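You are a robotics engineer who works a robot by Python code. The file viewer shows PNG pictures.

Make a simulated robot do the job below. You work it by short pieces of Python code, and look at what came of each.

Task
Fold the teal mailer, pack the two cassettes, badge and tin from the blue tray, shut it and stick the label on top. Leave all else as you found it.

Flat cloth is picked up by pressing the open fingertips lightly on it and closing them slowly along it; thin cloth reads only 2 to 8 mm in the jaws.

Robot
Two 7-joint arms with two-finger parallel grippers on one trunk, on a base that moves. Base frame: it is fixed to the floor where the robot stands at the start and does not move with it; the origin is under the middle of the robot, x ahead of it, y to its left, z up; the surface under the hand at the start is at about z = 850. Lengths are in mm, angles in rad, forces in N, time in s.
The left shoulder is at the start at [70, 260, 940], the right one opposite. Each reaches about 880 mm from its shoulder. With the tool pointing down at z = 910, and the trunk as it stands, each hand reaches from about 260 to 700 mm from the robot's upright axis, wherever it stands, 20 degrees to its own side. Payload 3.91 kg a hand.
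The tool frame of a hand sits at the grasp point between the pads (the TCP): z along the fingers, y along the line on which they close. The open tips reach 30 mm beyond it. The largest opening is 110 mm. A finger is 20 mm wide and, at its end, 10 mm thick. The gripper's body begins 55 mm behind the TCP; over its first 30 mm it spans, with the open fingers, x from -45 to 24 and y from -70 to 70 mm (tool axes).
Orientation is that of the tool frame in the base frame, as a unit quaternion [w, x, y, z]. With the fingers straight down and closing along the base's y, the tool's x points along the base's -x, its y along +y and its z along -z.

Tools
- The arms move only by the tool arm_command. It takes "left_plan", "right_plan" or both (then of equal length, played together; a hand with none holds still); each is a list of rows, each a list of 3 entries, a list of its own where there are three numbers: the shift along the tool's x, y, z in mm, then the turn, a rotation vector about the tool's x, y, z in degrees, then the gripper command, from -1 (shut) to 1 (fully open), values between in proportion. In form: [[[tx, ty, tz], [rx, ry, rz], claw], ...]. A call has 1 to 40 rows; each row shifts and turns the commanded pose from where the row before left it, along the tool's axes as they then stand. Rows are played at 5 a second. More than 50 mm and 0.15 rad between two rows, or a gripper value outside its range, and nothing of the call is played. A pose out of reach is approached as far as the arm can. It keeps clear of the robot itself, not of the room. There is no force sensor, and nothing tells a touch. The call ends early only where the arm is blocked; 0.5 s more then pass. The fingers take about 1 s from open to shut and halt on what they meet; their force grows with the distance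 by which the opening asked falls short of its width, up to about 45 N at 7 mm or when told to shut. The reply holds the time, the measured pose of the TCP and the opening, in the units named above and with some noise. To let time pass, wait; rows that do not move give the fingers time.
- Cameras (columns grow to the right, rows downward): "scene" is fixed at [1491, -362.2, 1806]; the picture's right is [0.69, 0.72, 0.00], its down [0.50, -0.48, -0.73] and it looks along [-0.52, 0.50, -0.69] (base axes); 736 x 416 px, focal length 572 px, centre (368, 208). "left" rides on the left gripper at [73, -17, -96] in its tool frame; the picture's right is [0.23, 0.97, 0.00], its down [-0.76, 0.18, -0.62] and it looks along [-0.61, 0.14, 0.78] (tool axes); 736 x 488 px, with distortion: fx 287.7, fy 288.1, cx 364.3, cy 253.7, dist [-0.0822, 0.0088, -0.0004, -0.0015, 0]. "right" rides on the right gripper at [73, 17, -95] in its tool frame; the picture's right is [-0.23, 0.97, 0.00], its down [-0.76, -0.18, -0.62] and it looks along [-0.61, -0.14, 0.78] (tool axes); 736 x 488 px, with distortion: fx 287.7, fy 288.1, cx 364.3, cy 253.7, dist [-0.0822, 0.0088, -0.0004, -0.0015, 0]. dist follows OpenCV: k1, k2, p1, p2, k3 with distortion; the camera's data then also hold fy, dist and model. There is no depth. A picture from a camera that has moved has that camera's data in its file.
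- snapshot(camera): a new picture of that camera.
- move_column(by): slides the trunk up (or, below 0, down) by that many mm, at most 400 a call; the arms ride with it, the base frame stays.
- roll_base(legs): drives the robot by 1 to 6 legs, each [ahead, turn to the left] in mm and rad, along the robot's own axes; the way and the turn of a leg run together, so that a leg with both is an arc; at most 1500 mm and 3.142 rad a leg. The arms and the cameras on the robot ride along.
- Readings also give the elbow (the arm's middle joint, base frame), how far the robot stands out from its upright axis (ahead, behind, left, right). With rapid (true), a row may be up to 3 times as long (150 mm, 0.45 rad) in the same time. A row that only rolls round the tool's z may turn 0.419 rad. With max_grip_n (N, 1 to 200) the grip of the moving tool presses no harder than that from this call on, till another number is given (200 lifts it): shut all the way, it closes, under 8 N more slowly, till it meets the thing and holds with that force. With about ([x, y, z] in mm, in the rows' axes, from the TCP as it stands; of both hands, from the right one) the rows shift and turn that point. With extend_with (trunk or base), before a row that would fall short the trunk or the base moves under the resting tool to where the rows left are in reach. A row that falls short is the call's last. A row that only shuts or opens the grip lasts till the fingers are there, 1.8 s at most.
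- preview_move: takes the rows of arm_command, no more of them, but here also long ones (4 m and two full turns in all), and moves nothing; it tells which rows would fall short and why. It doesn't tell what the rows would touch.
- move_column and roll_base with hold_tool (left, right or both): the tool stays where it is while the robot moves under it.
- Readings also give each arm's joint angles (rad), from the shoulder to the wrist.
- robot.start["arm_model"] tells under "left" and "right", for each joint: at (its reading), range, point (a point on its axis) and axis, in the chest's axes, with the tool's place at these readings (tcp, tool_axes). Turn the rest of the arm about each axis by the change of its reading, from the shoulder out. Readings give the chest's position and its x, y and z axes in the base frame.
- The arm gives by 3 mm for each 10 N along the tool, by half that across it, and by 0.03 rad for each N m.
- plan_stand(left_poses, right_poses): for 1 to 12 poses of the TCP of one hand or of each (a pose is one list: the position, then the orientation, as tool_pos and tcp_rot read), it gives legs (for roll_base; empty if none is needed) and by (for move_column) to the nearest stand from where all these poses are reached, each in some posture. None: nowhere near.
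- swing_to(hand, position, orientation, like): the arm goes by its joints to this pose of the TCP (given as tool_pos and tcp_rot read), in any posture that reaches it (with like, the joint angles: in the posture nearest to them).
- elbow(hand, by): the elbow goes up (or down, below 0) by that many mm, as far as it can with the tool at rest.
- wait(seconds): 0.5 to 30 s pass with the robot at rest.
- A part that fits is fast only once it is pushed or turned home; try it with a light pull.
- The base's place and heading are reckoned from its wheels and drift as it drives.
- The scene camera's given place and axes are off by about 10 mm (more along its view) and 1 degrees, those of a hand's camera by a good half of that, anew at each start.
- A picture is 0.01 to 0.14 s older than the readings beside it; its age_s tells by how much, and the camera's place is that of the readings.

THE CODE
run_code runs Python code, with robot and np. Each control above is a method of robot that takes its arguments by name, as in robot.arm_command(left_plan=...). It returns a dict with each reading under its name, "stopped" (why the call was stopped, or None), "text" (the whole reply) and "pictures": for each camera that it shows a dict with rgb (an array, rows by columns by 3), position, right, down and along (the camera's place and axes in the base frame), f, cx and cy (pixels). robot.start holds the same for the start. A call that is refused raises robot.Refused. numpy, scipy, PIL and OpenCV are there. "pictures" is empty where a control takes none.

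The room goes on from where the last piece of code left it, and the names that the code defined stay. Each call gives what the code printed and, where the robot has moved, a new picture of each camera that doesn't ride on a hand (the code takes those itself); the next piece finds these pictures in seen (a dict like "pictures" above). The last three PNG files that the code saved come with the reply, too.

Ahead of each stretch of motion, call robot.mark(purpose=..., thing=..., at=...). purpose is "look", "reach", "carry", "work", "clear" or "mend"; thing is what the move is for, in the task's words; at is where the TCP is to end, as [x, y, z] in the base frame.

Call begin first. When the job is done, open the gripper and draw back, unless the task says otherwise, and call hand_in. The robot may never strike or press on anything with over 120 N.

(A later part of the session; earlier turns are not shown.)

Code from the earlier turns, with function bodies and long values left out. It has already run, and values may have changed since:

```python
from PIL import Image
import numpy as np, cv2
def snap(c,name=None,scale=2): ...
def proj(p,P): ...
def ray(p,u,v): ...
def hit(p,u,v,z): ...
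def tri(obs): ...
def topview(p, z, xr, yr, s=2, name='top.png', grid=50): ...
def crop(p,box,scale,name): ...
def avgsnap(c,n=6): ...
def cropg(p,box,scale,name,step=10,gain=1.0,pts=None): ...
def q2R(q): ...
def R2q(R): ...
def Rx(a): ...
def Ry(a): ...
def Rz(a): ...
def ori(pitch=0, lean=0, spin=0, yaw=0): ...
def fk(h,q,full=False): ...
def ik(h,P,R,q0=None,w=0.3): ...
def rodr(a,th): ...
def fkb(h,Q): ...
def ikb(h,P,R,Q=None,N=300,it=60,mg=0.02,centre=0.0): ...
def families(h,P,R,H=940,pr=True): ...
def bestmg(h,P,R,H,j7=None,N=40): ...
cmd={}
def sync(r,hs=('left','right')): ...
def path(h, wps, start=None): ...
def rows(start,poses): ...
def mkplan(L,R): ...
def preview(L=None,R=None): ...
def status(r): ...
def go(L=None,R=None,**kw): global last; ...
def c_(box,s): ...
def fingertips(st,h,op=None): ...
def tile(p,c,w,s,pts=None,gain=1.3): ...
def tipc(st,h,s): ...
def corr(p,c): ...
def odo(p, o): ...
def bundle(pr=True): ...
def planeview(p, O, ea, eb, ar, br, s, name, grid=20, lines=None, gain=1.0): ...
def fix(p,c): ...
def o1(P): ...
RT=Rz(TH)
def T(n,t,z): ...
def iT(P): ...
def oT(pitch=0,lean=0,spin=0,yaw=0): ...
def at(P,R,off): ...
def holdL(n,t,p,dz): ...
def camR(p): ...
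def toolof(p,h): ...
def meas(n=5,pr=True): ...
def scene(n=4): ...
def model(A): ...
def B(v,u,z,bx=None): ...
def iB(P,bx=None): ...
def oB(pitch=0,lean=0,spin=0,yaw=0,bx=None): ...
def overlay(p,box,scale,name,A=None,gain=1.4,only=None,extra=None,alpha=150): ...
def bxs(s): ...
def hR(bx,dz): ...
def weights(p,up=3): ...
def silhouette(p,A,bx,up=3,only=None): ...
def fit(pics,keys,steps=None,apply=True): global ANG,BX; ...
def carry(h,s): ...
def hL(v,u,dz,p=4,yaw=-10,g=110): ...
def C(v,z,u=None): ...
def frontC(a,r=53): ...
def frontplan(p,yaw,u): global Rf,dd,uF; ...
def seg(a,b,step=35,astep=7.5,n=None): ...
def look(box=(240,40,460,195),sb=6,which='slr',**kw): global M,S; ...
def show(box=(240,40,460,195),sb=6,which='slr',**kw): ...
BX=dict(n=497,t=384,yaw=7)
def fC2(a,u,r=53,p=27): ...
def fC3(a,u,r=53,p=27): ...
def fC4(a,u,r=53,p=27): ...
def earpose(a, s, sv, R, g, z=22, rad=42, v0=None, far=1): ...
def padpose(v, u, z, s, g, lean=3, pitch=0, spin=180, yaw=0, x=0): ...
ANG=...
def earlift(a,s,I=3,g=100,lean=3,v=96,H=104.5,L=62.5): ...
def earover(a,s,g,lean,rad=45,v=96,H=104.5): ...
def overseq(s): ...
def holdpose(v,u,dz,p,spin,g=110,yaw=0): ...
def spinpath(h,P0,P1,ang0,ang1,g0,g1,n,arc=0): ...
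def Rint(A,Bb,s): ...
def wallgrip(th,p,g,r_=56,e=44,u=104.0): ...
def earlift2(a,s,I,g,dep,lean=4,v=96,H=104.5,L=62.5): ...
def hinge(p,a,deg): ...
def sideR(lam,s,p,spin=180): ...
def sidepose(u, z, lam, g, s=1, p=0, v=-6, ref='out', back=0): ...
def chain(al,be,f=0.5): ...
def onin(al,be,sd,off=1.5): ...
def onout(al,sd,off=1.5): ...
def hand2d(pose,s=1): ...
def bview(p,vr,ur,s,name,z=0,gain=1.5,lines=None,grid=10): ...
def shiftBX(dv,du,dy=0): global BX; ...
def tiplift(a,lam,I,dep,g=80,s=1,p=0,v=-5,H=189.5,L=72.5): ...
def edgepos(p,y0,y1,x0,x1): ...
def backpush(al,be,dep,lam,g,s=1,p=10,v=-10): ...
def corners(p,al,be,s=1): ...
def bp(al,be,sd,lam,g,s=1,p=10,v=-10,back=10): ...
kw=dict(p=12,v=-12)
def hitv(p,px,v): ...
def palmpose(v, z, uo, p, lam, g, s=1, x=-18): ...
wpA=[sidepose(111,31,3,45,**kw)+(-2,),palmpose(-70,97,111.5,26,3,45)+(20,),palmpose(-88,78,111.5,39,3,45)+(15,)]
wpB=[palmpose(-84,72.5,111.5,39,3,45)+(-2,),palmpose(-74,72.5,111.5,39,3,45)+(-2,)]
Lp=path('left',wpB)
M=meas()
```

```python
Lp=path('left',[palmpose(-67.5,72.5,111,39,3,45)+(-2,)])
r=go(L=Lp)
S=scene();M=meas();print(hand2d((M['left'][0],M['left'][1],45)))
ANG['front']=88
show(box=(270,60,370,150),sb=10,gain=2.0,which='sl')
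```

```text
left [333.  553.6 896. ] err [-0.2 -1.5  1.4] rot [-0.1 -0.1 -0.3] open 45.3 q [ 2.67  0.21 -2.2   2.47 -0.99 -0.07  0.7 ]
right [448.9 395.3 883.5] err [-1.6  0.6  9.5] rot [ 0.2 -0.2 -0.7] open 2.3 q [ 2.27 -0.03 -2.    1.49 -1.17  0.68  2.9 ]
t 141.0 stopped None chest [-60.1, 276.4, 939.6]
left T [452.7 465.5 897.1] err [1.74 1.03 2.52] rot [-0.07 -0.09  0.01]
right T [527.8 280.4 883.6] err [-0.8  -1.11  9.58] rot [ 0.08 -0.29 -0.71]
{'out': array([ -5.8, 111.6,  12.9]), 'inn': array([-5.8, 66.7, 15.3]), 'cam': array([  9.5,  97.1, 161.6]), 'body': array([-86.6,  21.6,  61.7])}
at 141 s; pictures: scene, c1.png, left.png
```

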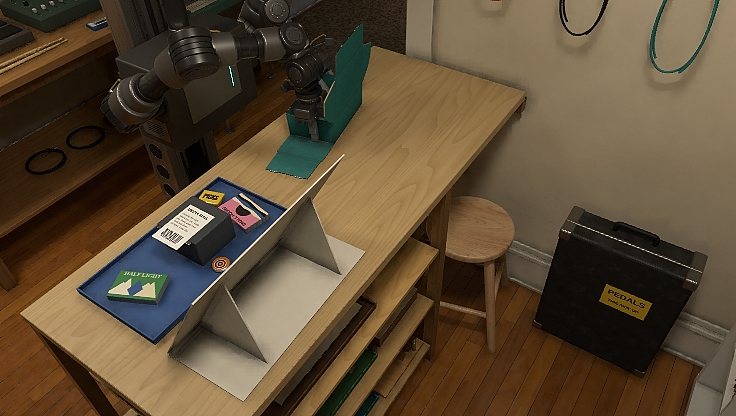

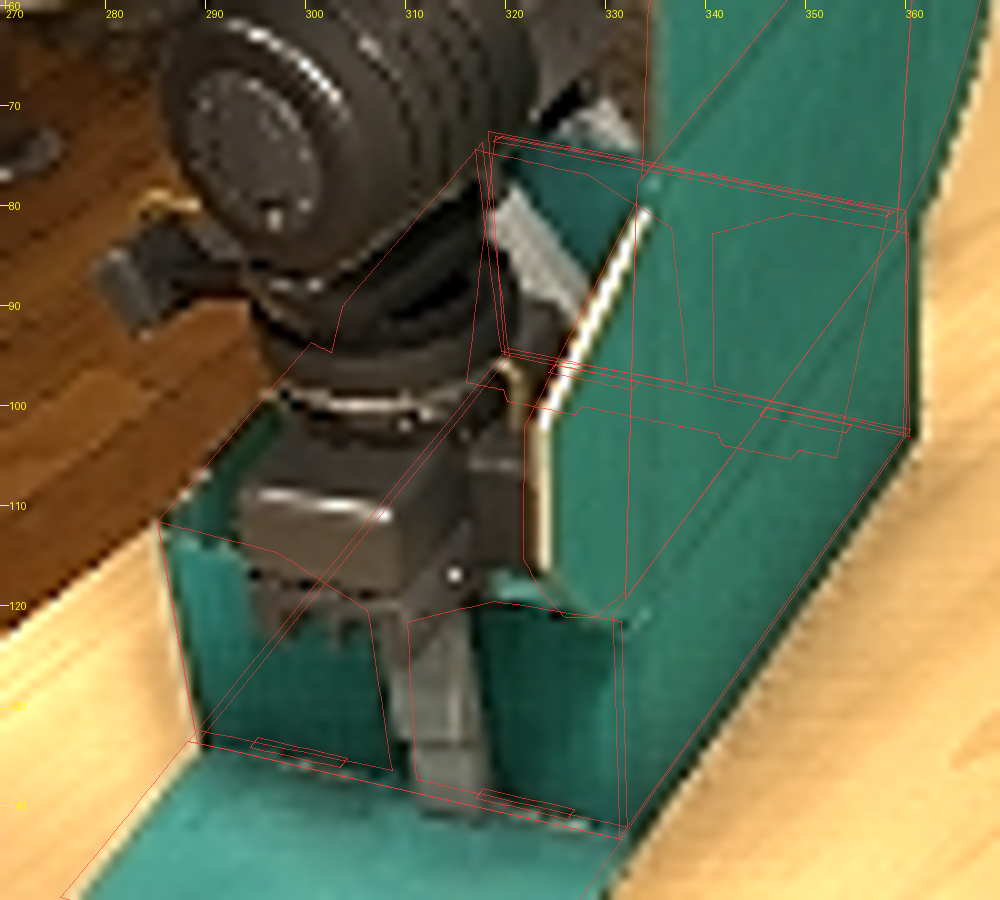

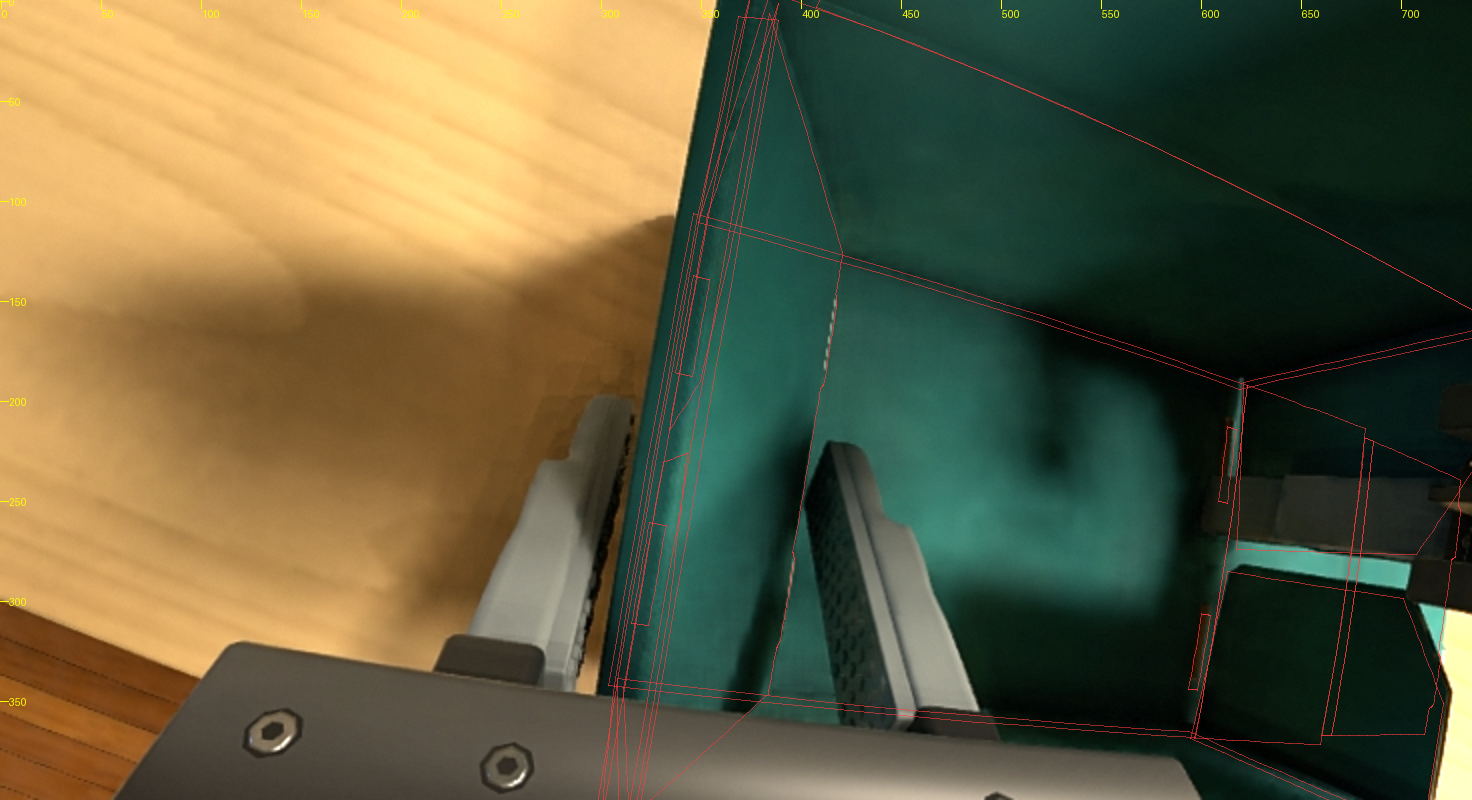

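```python
Lp=path('left',[palmpose(-67,72.5,110.5,39,3,38)+(-1,),palmpose(-67,72.5,110.3,39,2.5,31)+(-1,)])
robot.mark(purpose='work',thing='left inner wall: press it out against the ears',at=Lp[-1][0].round().tolist())
r=go(L=Lp);print(r['text'][:120])
M=meas();print(hand2d((M['left'][0],M['left'][1],31)))
ANG['inL']=162
show(gain=2.0,which='l')
```

```text
left [330.2 560.4 896.9] err [-0.8 -0.3  2.3] rot [0.3 0.1 0.2] open 28.6 q [ 2.64  0.24 -2.16  2.48 -1.05 -0.06  0.7 ]
right [448.9 395.2 883.5] err [-1.6  0.5  9.5] rot [ 0.2 -0.2 -0.8] open 2.3 q [ 2.27 -0.03 -1.99  1.49 -1.17  0.68  2.9 ]
t 141.8 stopped None chest [-61.0, 276.1, 940.8]
t: 141.8
left_tool_pos: [330.2, 560.4, 896.9]
left_tcp_rot: [-0.057, 0.917, 0.217, 0.33]
left_opening: 28.6
left_joint a
left T [450.4 471.1 896.2] err [0.22 0.63 1.54] rot [0.13 0.09 0.22]
right T [527.9 280.4 883.6] err [-0.71 -1.18  9.57] rot [ 0.09 -0.29 -0.76]
{'out': array([ -7. , 111. ,  12.4]), 'inn': array([-6.9, 80. , 13.7]), 'cam': array([  8.7, 101.6, 160.6]), 'body': array([-87.4,  27.1,  60. ])}
at 142 s; pictures: scene, left.png
```

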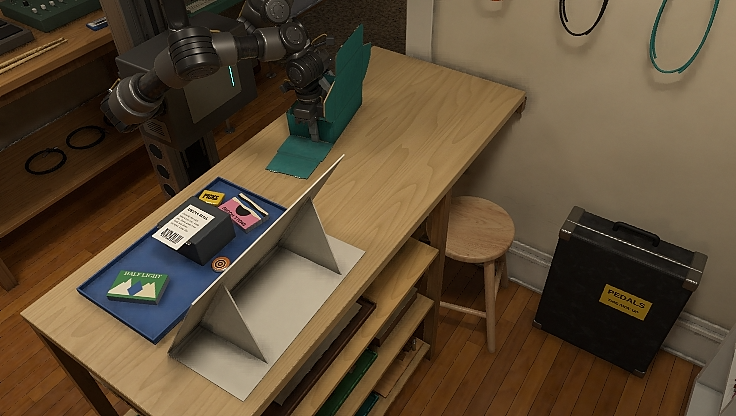

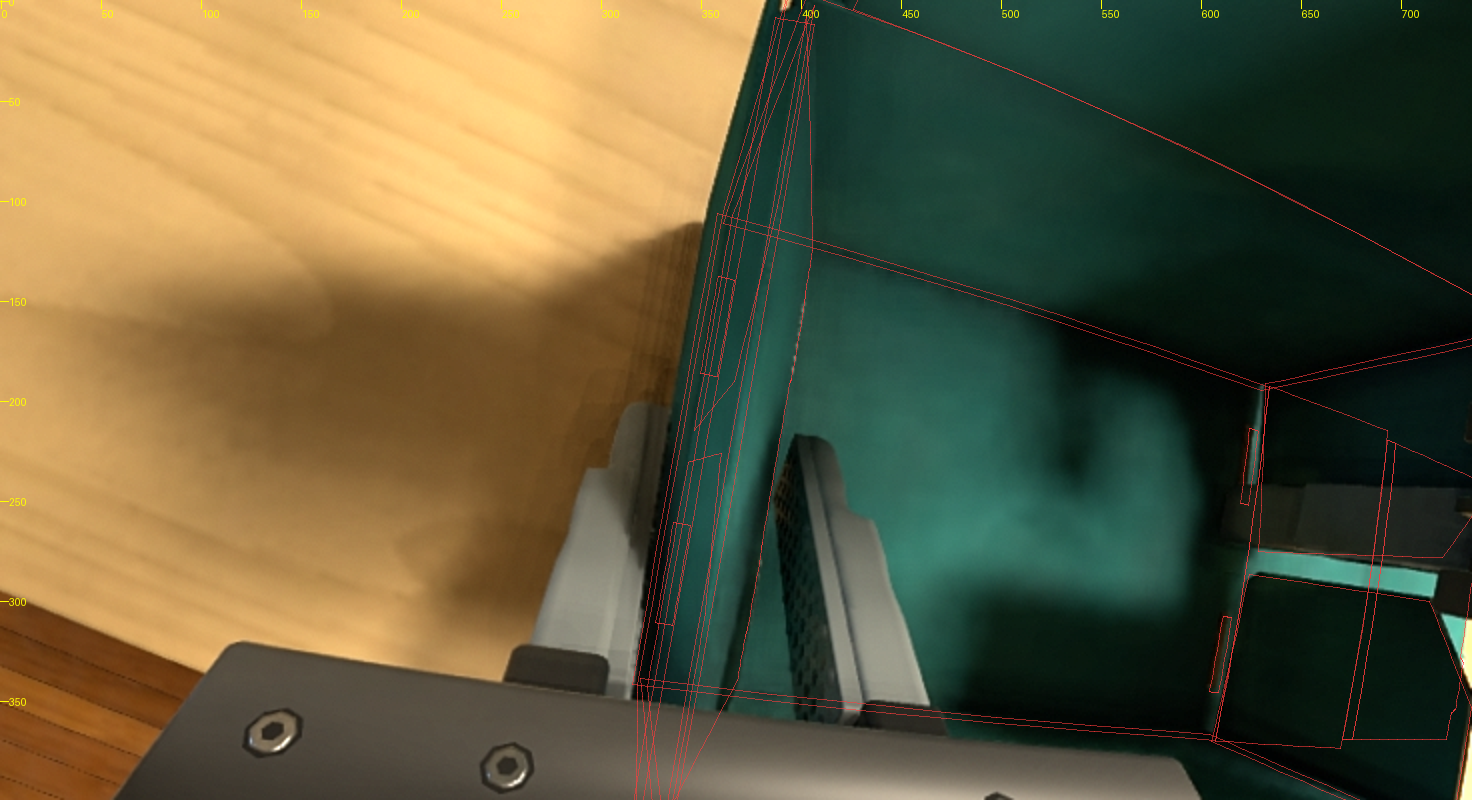

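```python
Lp=path('left',[palmpose(-67,72.5,110,39,2,24)+(-1,),palmpose(-67,72.5,109.6,39,1,17)+(-1,),palmpose(-67,72.5,109,39,0,10)+(-1,)])
r=go(L=Lp);print(r['text']);print([k for k in r.keys()])
M=meas();print(hand2d((M['left'][0],M['left'][1],r['left_opening'])))
ANG['inL']=180;ANG['outL']=90
show(gain=2.0,which='lr')
```

```text
left [327.6 567.1 895.6] err [-0.  -0.8  1. ] rot [ 0.1 -0.2  0.1] open 10.5 q [ 2.65  0.23 -2.17  2.48 -1.06 -0.05  0.69]
right [448.9 395.2 883.5] err [-1.6  0.5  9.5] rot [ 0.2 -0.2 -0.8] open 2.3 q [ 2.27 -0.03 -1.99  1.49 -1.17  0.68  2.9 ]
t 143.3 stopped None chest [-60.6, 276.1, 940.7]
t: 143.3
left_tool_pos: [327.6, 567.1, 895.6]
left_tcp_rot: [-0.075, 0.918, 0.21, 0.327]
left_opening: 10.5
left_joint angles: [2.648, 0.23, -2.171, 2.484, -1.065, -0.054, 0.691]
left_elbow: [118.7, 652.9, 1262.9]
right_tool_pos: [448.9, 395.2, 883.5]
right_tcp_rot: [0.028, -0.219, 0.975, 0.007]
right_opening: 2.3
right_joint angles: [2.269, -0.03, -1.993, 1.491, -1.169, 0.675, 2.899]
right_elbow: [353.8, 158.0, 1174.0]
left joints allow a turn about the tool's z of: [3.665, -2.269]
trunk travel left (down, up): [-450.0, 490.0]
robot x, y, heading: [-63.1, 278.1, 0.248]
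stands out: [565.0, 284.0, 405.0, 324.0]
chest position: [-60.6, 276.1, 940.7]
chest axes: [[0.9697, 0.2443, 0.002], [-0.2443, 0.9697, 0.0003], [-0.0019, -0.0008, 1.0]]
['stopped', 'text', 't', 'left_tool_pos', 'left_tcp_rot', 'left_opening', 'left_joint angles', 'left_elbow', 'right_tool_pos', 'right_tcp_rot', 'right_opening', 'right_joint angles', 'right_elbow', "left joints allow a turn about the tool's z of", 'trunk travel left (down, up)', 'robot x, y, heading', 'stands out', 'chest position', 'chest axes', 'pictures']
left T [449.4 478.4 896.3] err [0.95 0.22 1.7 ] rot [ 0.08 -0.23  0.29]
right T [527.9 280.4 883.6] err [-0.7  -1.15  9.58] rot [ 0.1  -0.29 -0.74]
{'out': array([ -6.2, 109.3,  13.2]), 'inn': array([-6.2, 98.8, 13.2]), 'cam': array([  8.7, 104.1, 161. ]), 'body': array([-86.7,  33.6,  56.9])}
at 144 s; pictures: scene, left.png, right.png
```

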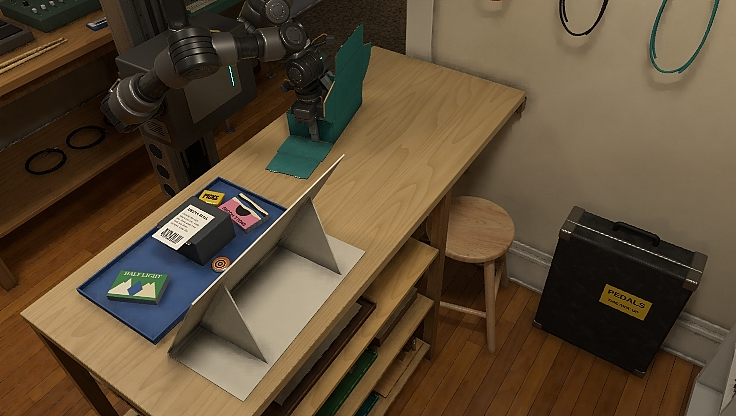

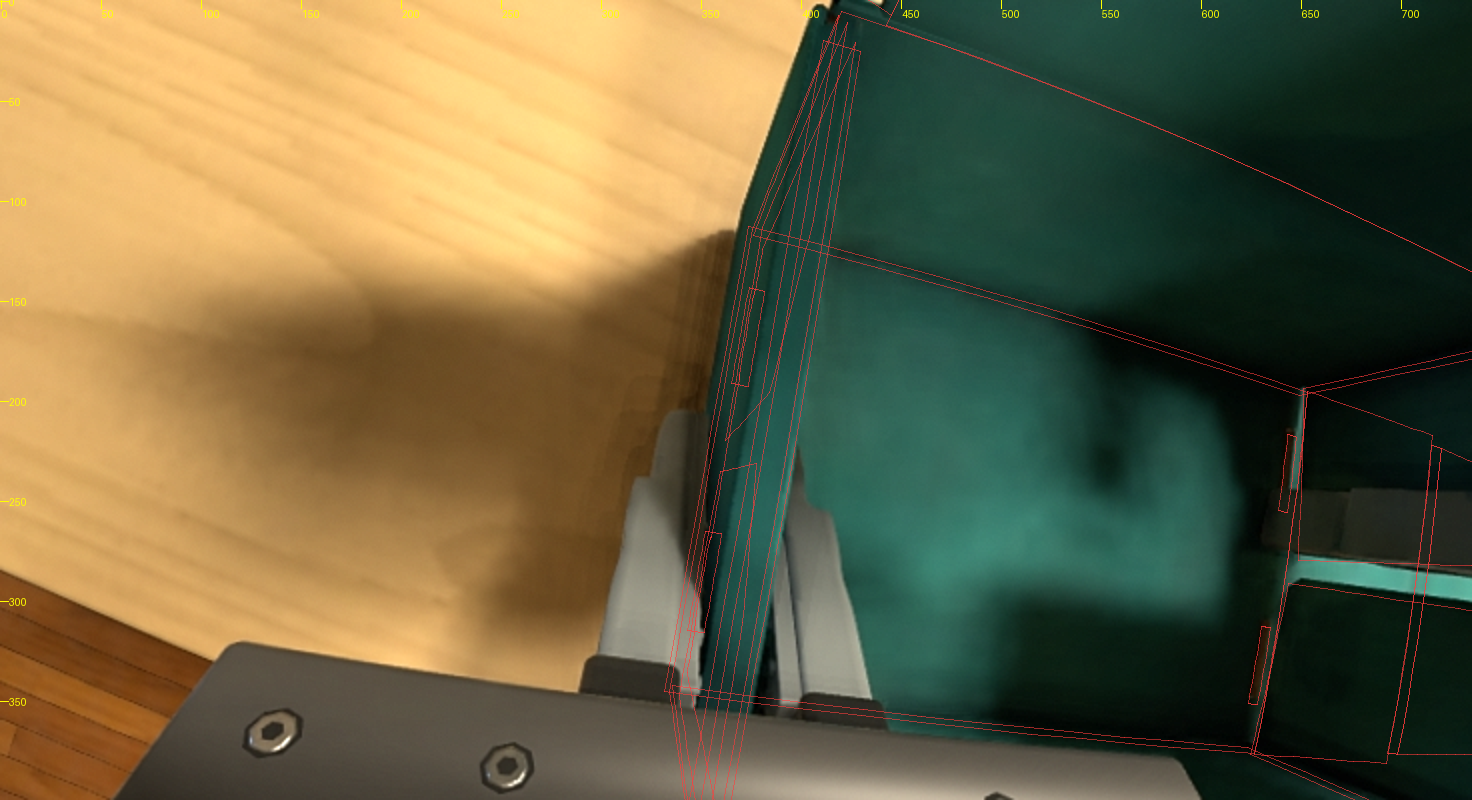

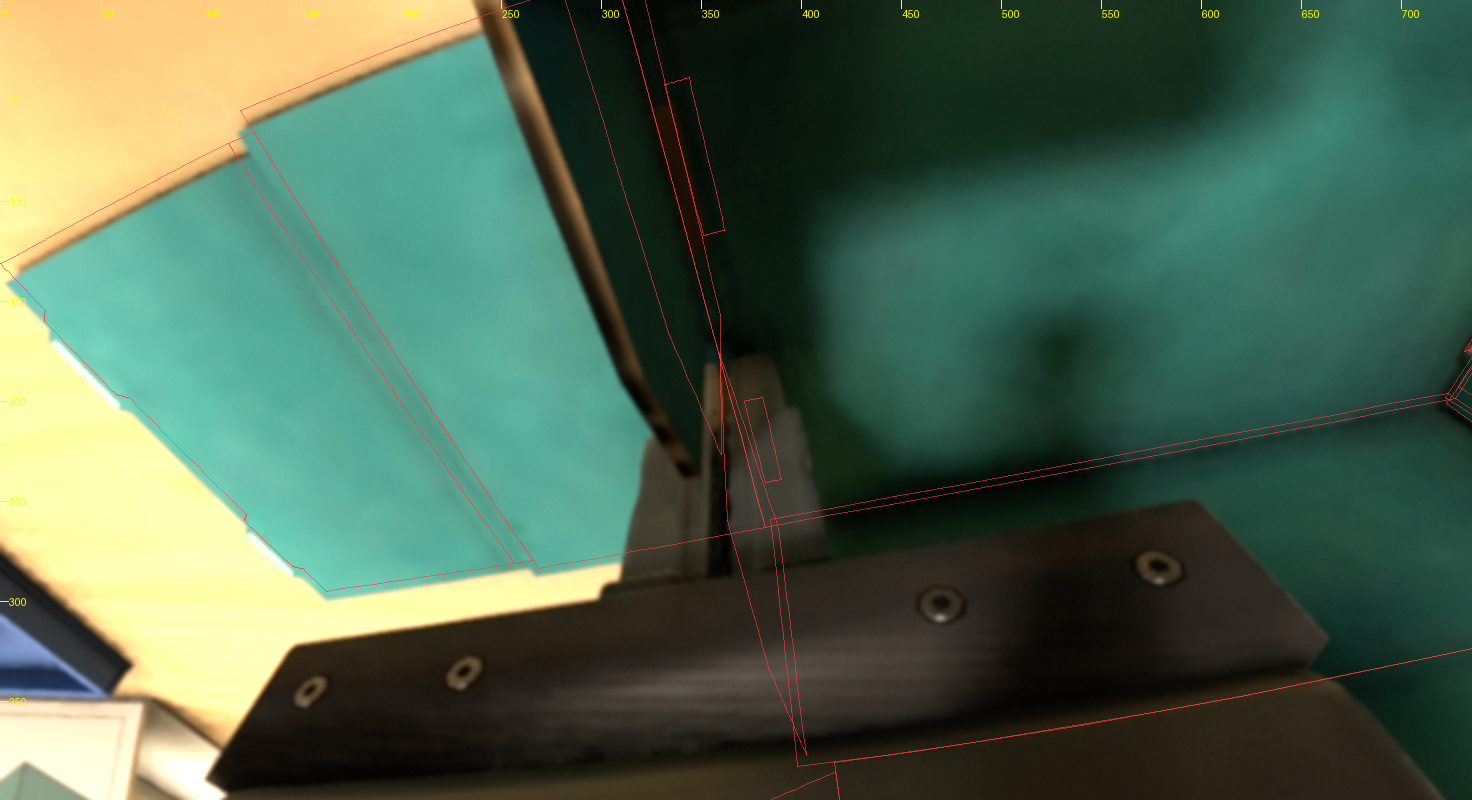

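```python
Lp=path('left',[palmpose(-67,72,106.7,39,0,5)+(-1,),palmpose(-66,68.5,106.7,39,0,5)+(-2,)])
robot.mark(purpose='work',thing='left inner wall: press its tabs into the slots',at=Lp[-1][0].round().tolist())
r=go(L=Lp);print(r['text'][:260]);print([k for k in r.keys()])
S=scene();M=meas();print(hand2d((M['left'][0],M['left'][1],r['left_opening'])))
cropg(M['left'][2],(300,0,480,370),4,'left.png',20,2.6)
cropg(M['right'][2],(640,100,736,300),6,'right.png',20,4)
show(box=(270,60,370,150),sb=10,gain=2.0,which='s')
```

```text
left [327.3 567.6 895.3] err [-1.1 -0.9  4.7] rot [ 0.3 -0.1  0.2] open 8.7 q [ 2.64  0.23 -2.17  2.48 -1.07 -0.05  0.69]
right [448.9 395.2 883.5] err [-1.6  0.5  9.5] rot [ 0.2 -0.2 -0.7] open 2.3 q [ 2.27 -0.03 -2.    1.49 -1.17  0.68  2.9 ]
t 144.7 stopped None chest [-61.2, 275.9, 940.9]
t: 144.7
left_tool_pos: [327.3, 567.6, 895.3]
left_tcp_rot: [-0.077, 0.918, 0.21, 0.327]
left_opening: 8.7
left_joint angles: [2.644, 0.23, -2.171, 2.482, -1.066, -0.054, 0.688]
left_elbow: [120.6, 653.0, 1260.8]
right_tool_pos: [448.9, 395.2, 883.5]
right_tcp
['stopped', 'text', 't', 'left_tool_pos', 'left_tcp_rot', 'left_opening', 'left_joint angles', 'left_elbow', 'right_tool_pos', 'right_tcp_rot', 'right_opening', 'right_joint angles', 'right_elbow', "left joints allow a turn about the tool's z of", 'trunk travel left (down, up)', 'robot x, y, heading', 'stands out', 'chest position', 'chest axes', 'pictures']
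left T [449.1 478.7 895.8] err [-0.32  0.1   5.26] rot [ 0.27 -0.28  0.23]
right T [527.9 280.4 883.6] err [-0.68 -1.14  9.6 ] rot [ 0.1  -0.3  -0.74]
{'out': array([ -6.4, 108.9,  12.8]), 'inn': array([ -6.4, 100.2,  12.8]), 'cam': array([  8.3, 104. , 160.6]), 'body': array([-87.1,  34. ,  56.1])}
at 145 s; pictures: scene, left.png, right.png, c1.png
```

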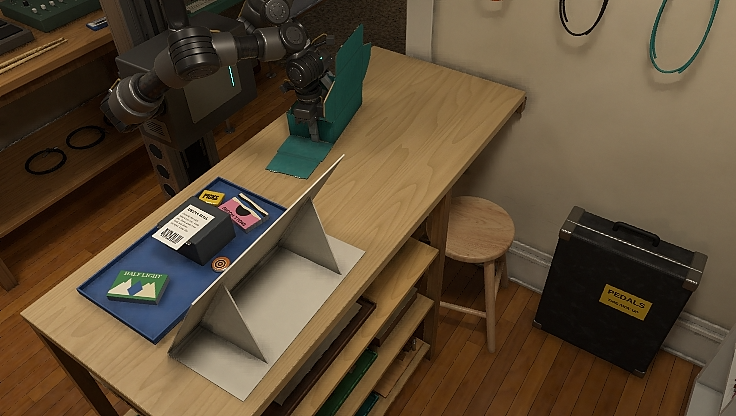

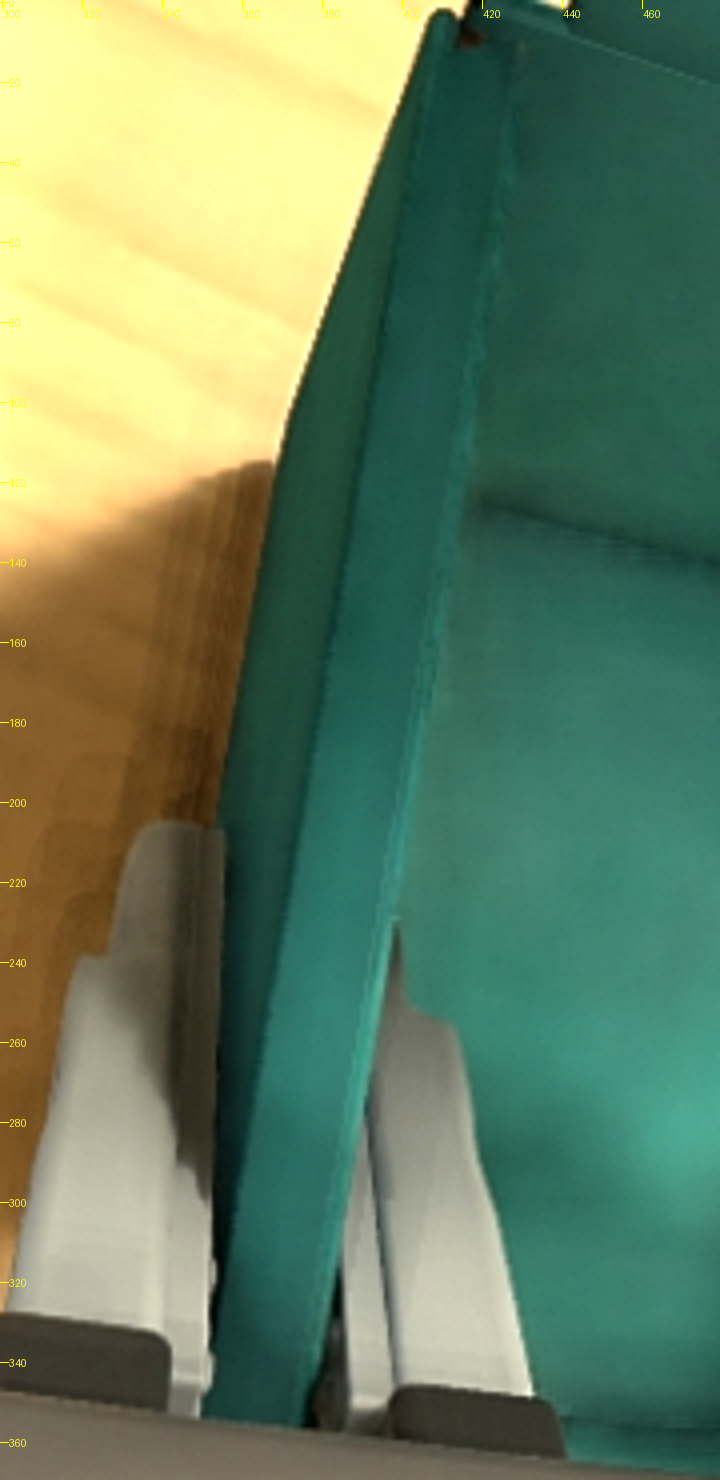

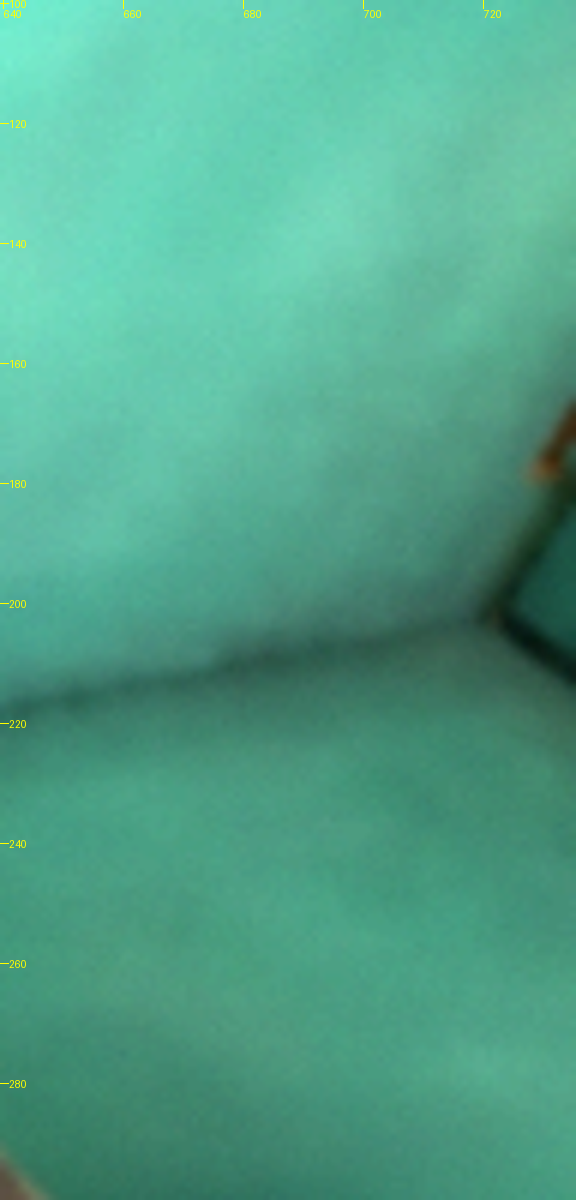

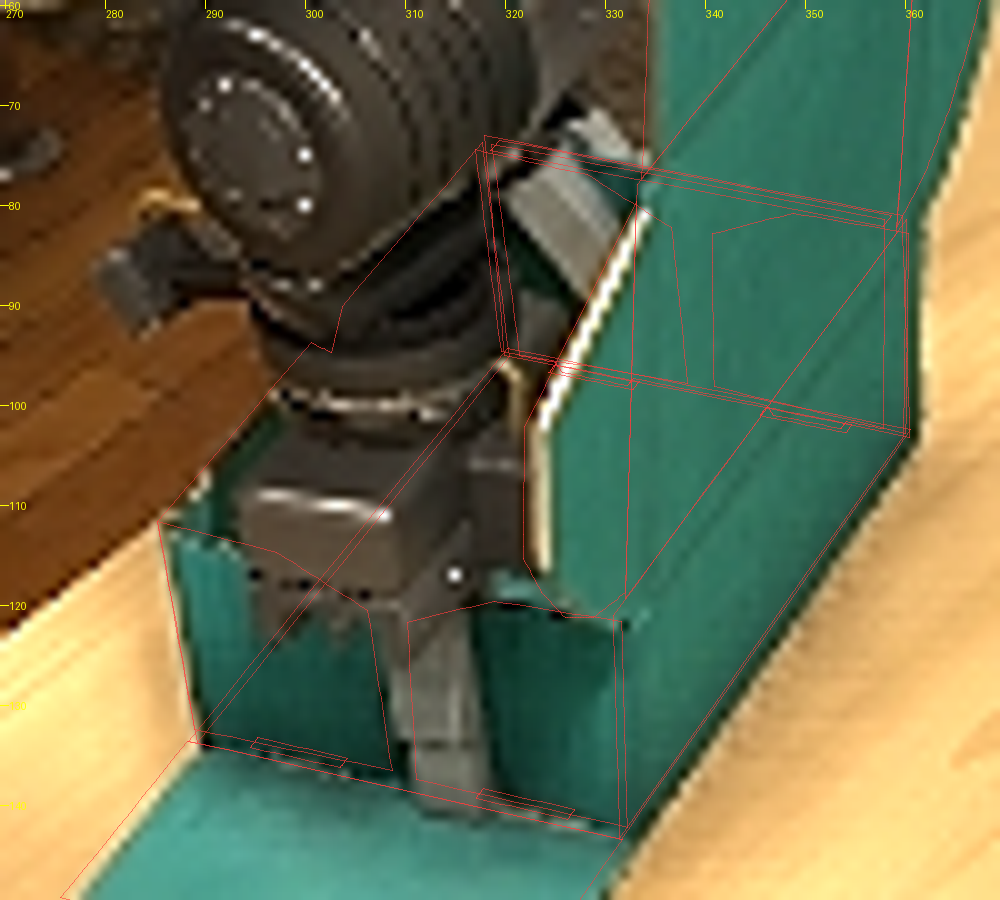

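```python
print(robot.start['text'][:1500])
p=M['left'][2]
cropg(p,(385,0,455,70),14,'left.png',10,3.2)
for al,be,f in [(90,180,.5),(90,180,.39),(90,180,.28)]:
    p0,p1,p2,da,dc=chain(al,be,f);ds=(p2-p1)/6.5;n=lambda d:1.5*np.array([d[1],-d[0]])
    pts=[p1+n(da),p1+n(ds),p2+n(ds),p2+n(dc)]
    print(f,round(np.degrees(np.arctan2(ds[1],-ds[0]))),proj(p,np.array([B(63,*q) for q in pts])).round(1).tolist())
print(proj(p,np.array([B(67,108.5,74.5),B(67,105.5,74.5),B(67,108.5,-1.5),B(68.6,105,73.8),B(68.6,80,73.8)])).round(1))
```

```text
t: 0.0
left_tool_pos: [388.8, 499.9, 988.8]
left_tcp_rot: [0.0, -0.001, 1.0, 0.0]
left_opening: 110.1
left_joint angles: [-0.113, 2.47, 0.208, 1.756, -1.374, 0.874, 2.002]
left_elbow: [133.4, 489.5, 1235.8]
right_tool_pos: [453.0, 60.5, 1010.0]
right_tcp_rot: [0.0, 0.0, 1.0, 0.0]
right_opening: 110.0
right_joint angles: [2.656, -0.241, -2.171, 1.342, -0.853, 1.211, -2.997]
right_elbow: [252.0, -143.7, 1252.4]
trunk travel left (down, up): [-450.0, 490.0]
robot x, y, heading: [-2.2, -0.5, -0.004]
stands out: [498.0, 284.0, 570.0, 329.0]
chest position: [-0.4, 1.1, 940.4]
chest axes: [[1.0, 0.0, -0.0001], [0.0, 1.0, -0.0003], [0.0001, 0.0003, 1.0]]
0.5 0 [[409.0, 13.4], [414.8, 11.2], [434.0, 17.2], [436.6, 22.1]]
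0.39 20 [[409.0, 13.4], [413.2, 10.9], [433.8, 11.3], [438.0, 16.6]]
0.28 40 [[409.0, 13.4], [411.6, 11.1], [431.0, 5.5], [437.1, 10.8]]
[[410.8   3. ]
 [419.5   5.7]
 [371.6 112.4]
 [420.9   3.8]
 [489.4  26.9]]
at 145 s; pictures: left.png
```

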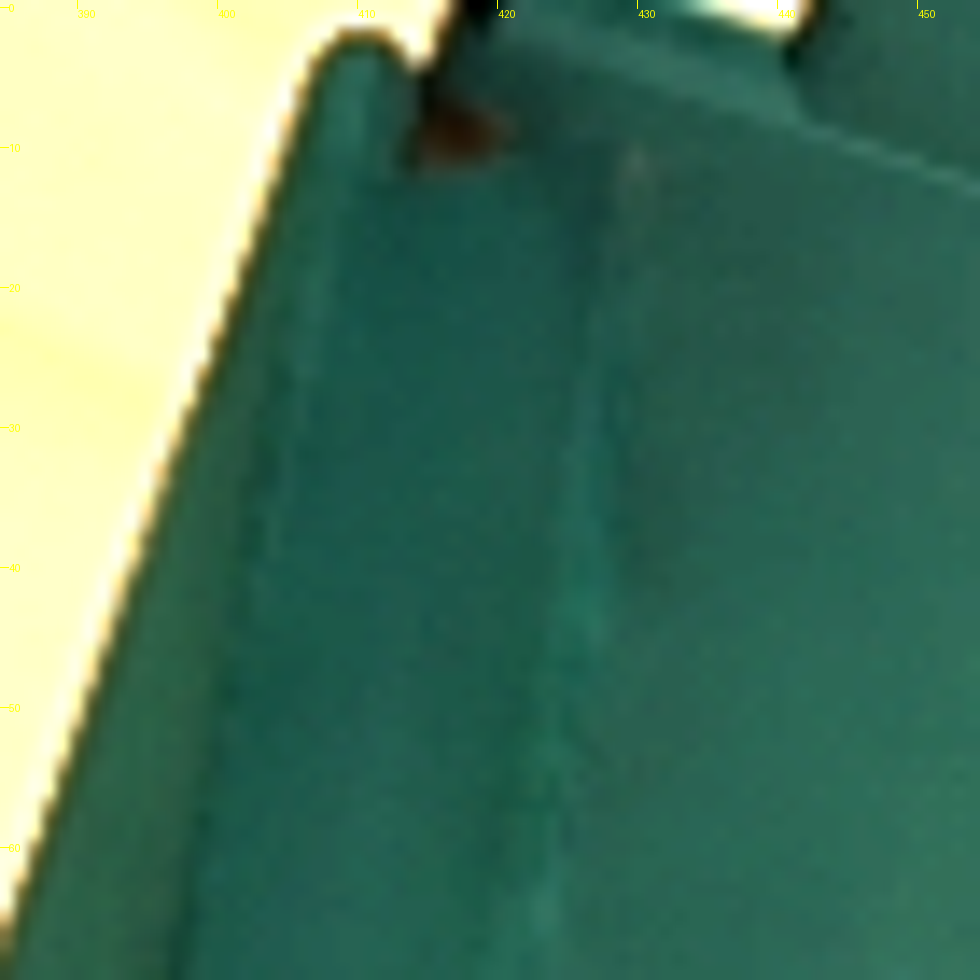

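```python
Lp=path('left',[(None,None,0,-1),palmpose(-66,71,104.2,32,0,0,x=-24)+(-2,),palmpose(-60.5,75,104.2,26,0,0,x=-24)+(-2,),palmpose(-60,69,104.2,26,0,0,x=-24)+(-2,)])
for q in Lp: print(hand2d(q)['out'],iB(at(q[0],q[1],[0,0,-8])).round(1))
robot.mark(purpose='work',thing='left inner wall: press its top down',at=Lp[-1][0].round().tolist())
r=go(L=Lp,max_grip_n=3);print(r['text'][:200]);print([k for k in r.keys()][18:])
S=scene();M=meas();print(hand2d((M['left'][0],M['left'][1],r['left_opening'])))
p=M['left'][2]
overlay(p,(300,0,480,370),4,'left.png',gain=2.6,only=['stripL'])
cropg(M['right'][2],(640,100,736,300),6,'right.png',20,4)
show(box=(270,60,370,150),sb=10,gain=2.0,which='s')
```

```text
[ -6.3 104.2   7.5] [-12.4 104.2  30.9]
[ -7.7 104.2   6.8] [-12.3 104.2  30.6]
[ -9.1 104.2   6.3] [-12.3 104.2  30.3]
[ -9.9 104.2   5.5] [-11.8 104.2  29.6]
[-10.7 104.2   4.7] [-11.3 104.2  28.9]
[-10.4 104.2   1.7] [-11.1 104.2  25.9]
[-10.2 104.2  -1.3] [-10.8 104.2  22.9]
left [329.8 569.3 894.7] err [-1.4 -0.5 11.1] rot [ 0.8 -1.4  0.2] open 8.8 q [ 2.57  0.35 -2.1   2.35 -1.09  0.17  0.49]
right [448.9 395.3 883.4] err [-1.6  0.6  9.4] rot [ 0.2 -0.2 -0.8] open 2.3 q [ 2.26 -0.03 -2.    1.48 -1.17  0.68  2.9 ]
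t 146.4 stopped None chest [-62.1, 275.6, 942.2]
t: 146.4
left_tool_pos: [329.8, 569.3, 894.7]
left_tcp_rot: [-0.054, 0.947, 0.217, 0.232]
left_opening: 8.8
left_joint angles: [2.571, 0.354, -2.105, 2.346, -1.087, 0.168, 0.492]
left_elbow: [122.7, 6
['chest axes', 'pictures']
left T [451.3 479.6 893.5] err [-1.12  0.38  9.91] rot [ 0.5  -1.67  0.17]
right T [527.9 280.4 883.6] err [-0.75 -1.15  9.6 ] rot [ 0.11 -0.31 -0.84]
{'out': array([-10.2, 109.3,   8.8]), 'inn': array([-10.2, 100.5,   8.8]), 'cam': array([ 33.8, 104.7, 150.6]), 'body': array([-80.6,  34.6,  67.6])}
at 146 s; pictures: scene, left.png, right.png, c1.png
```

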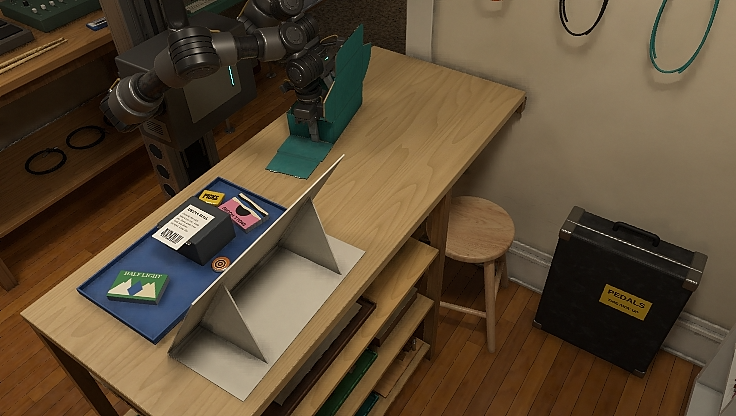

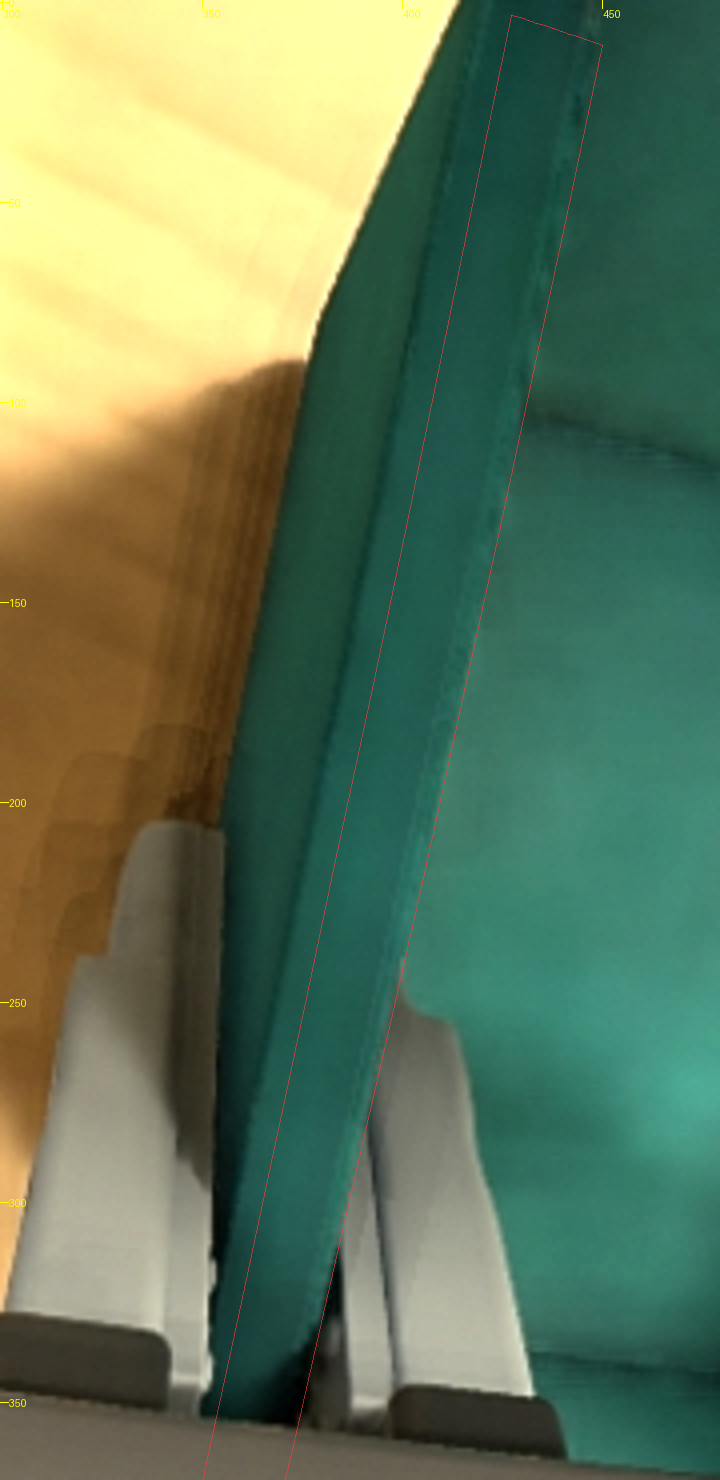

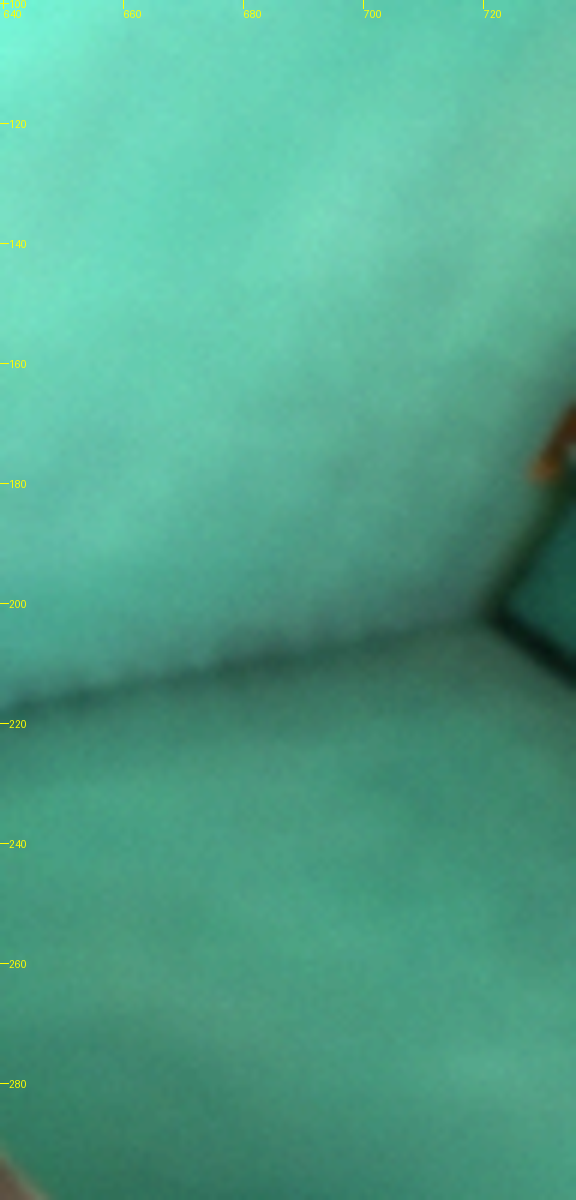

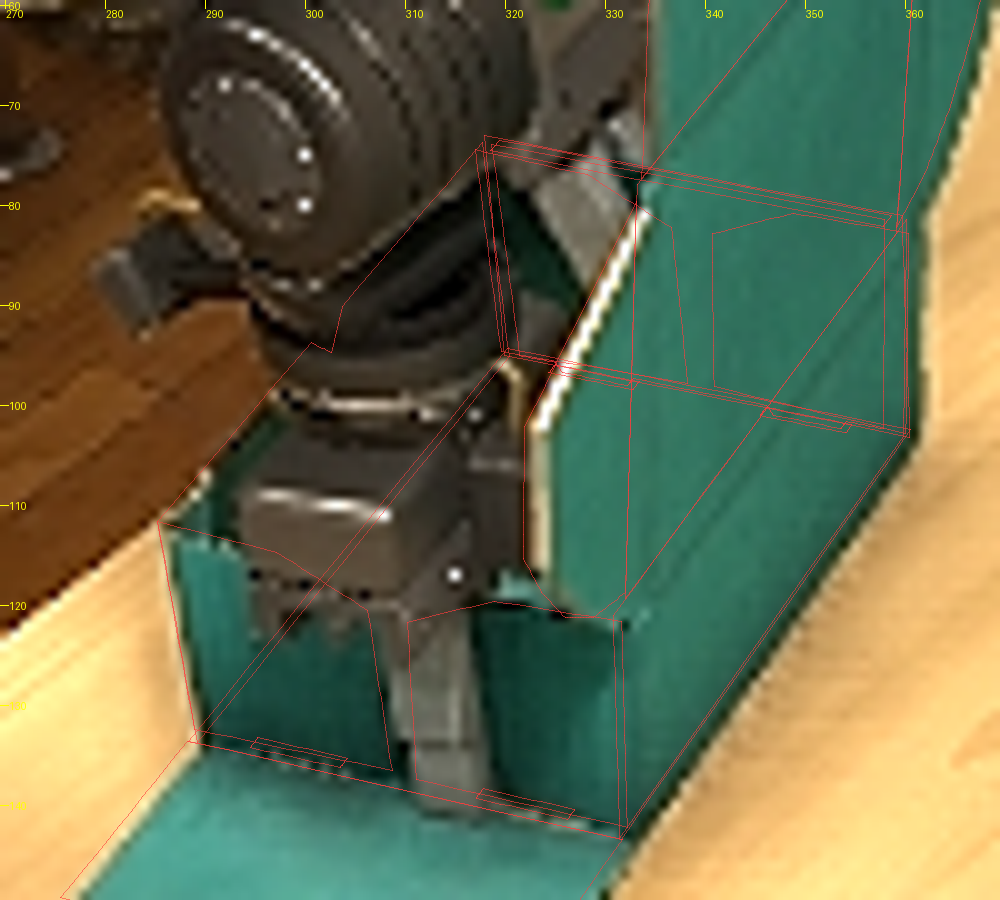

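```python
Rbefore=M['right'][2]
P,R,_=cmd['left'];du=B(0,1,0)-B(0,0,0)
r=go(L=path('left',[(P+4.5*du,R,0,-1)]))
r=go(L=[(P+4.5*du,R,14)]*2,max_grip_n=200);print(r['text'][:200]);print([k for k in r.keys()][18:])
S=scene();M=meas();print(hand2d((M['left'][0],M['left'][1],r['left_opening'])))
p=M['left'][2]
overlay(p,(300,0,480,370),4,'left.png',gain=2.6,only=['stripL'])
def sbs(ps,box,sc,gain,name):
    A=np.hstack([np.clip(q['rgb'][box[1]:box[3],box[0]:box[2]].astype(float)*gain,0,255) for q in ps]).astype('uint8')
    Image.fromarray(A).resize((A.shape[1]*sc,A.shape[0]*sc),Image.BICUBIC).save(name)
sbs([Rbefore,M['right'][2]],(696,150,736,230),12,4.5,'right.png')
show(box=(270,60,370,150),sb=10,gain=2.0,which='s')
```

```text
left [329.8 569.3 894.5] err [ 0.6 -4.6 10.9] rot [ 0.7 -1.2 -0.1] open 8.8 q [ 2.57  0.36 -2.1   2.35 -1.09  0.17  0.49]
right [448.9 395.3 883.4] err [-1.6  0.6  9.4] rot [ 0.2 -0.2 -0.8] open 2.3 q [ 2.26 -0.03 -2.    1.48 -1.17  0.68  2.9 ]
t 146.8 stopped None chest [-62.5, 275.7, 941.7]
left [328.3 571.8 888.8] err [-0.9 -2.1  5.2] rot [0.1 0.1 0.1] open 13.6 q [ 2.56  0.37 -2.11  2.34 -1.08  0.18  0.48]
right [448.9 395.3 883.5] err [-1.6  0.6  9.5] rot [ 0.2 -0.2 -0.9] open 2.3 q [ 2.27 -0.03 -2.    1.48 -1.17  0.68  2.9 ]
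t 147.5 stopped None chest [-62.1, 276.2, 941.5]
t: 147.5
left_tool_pos: [328.3, 571.8, 888.8]
left_tcp_rot: [-0.051, 0.95, 0.217, 0.219]
left_opening: 13.6
left_joint angles: [2.56, 0.367, -2.11, 2.34, -1.08, 0.182, 0.476]
left_elbow: [123.6, 707.8
['chest axes', 'pictures']
left T [451.5 480.7 889.7] err [ 0.05 -2.99  6.09] rot [0.05 0.08 0.16]
right T [527.9 280.4 883.6] err [-0.76 -1.11  9.59] rot [ 0.14 -0.3  -0.85]
{'out': array([-10.8, 112.6,   4.8]), 'inn': array([-10.8,  99. ,   4.8]), 'cam': array([ 37.7, 105.8, 145.2]), 'body': array([-79.2,  35.6,  65.9])}
at 148 s; pictures: scene, left.png, right.png, c1.png
```

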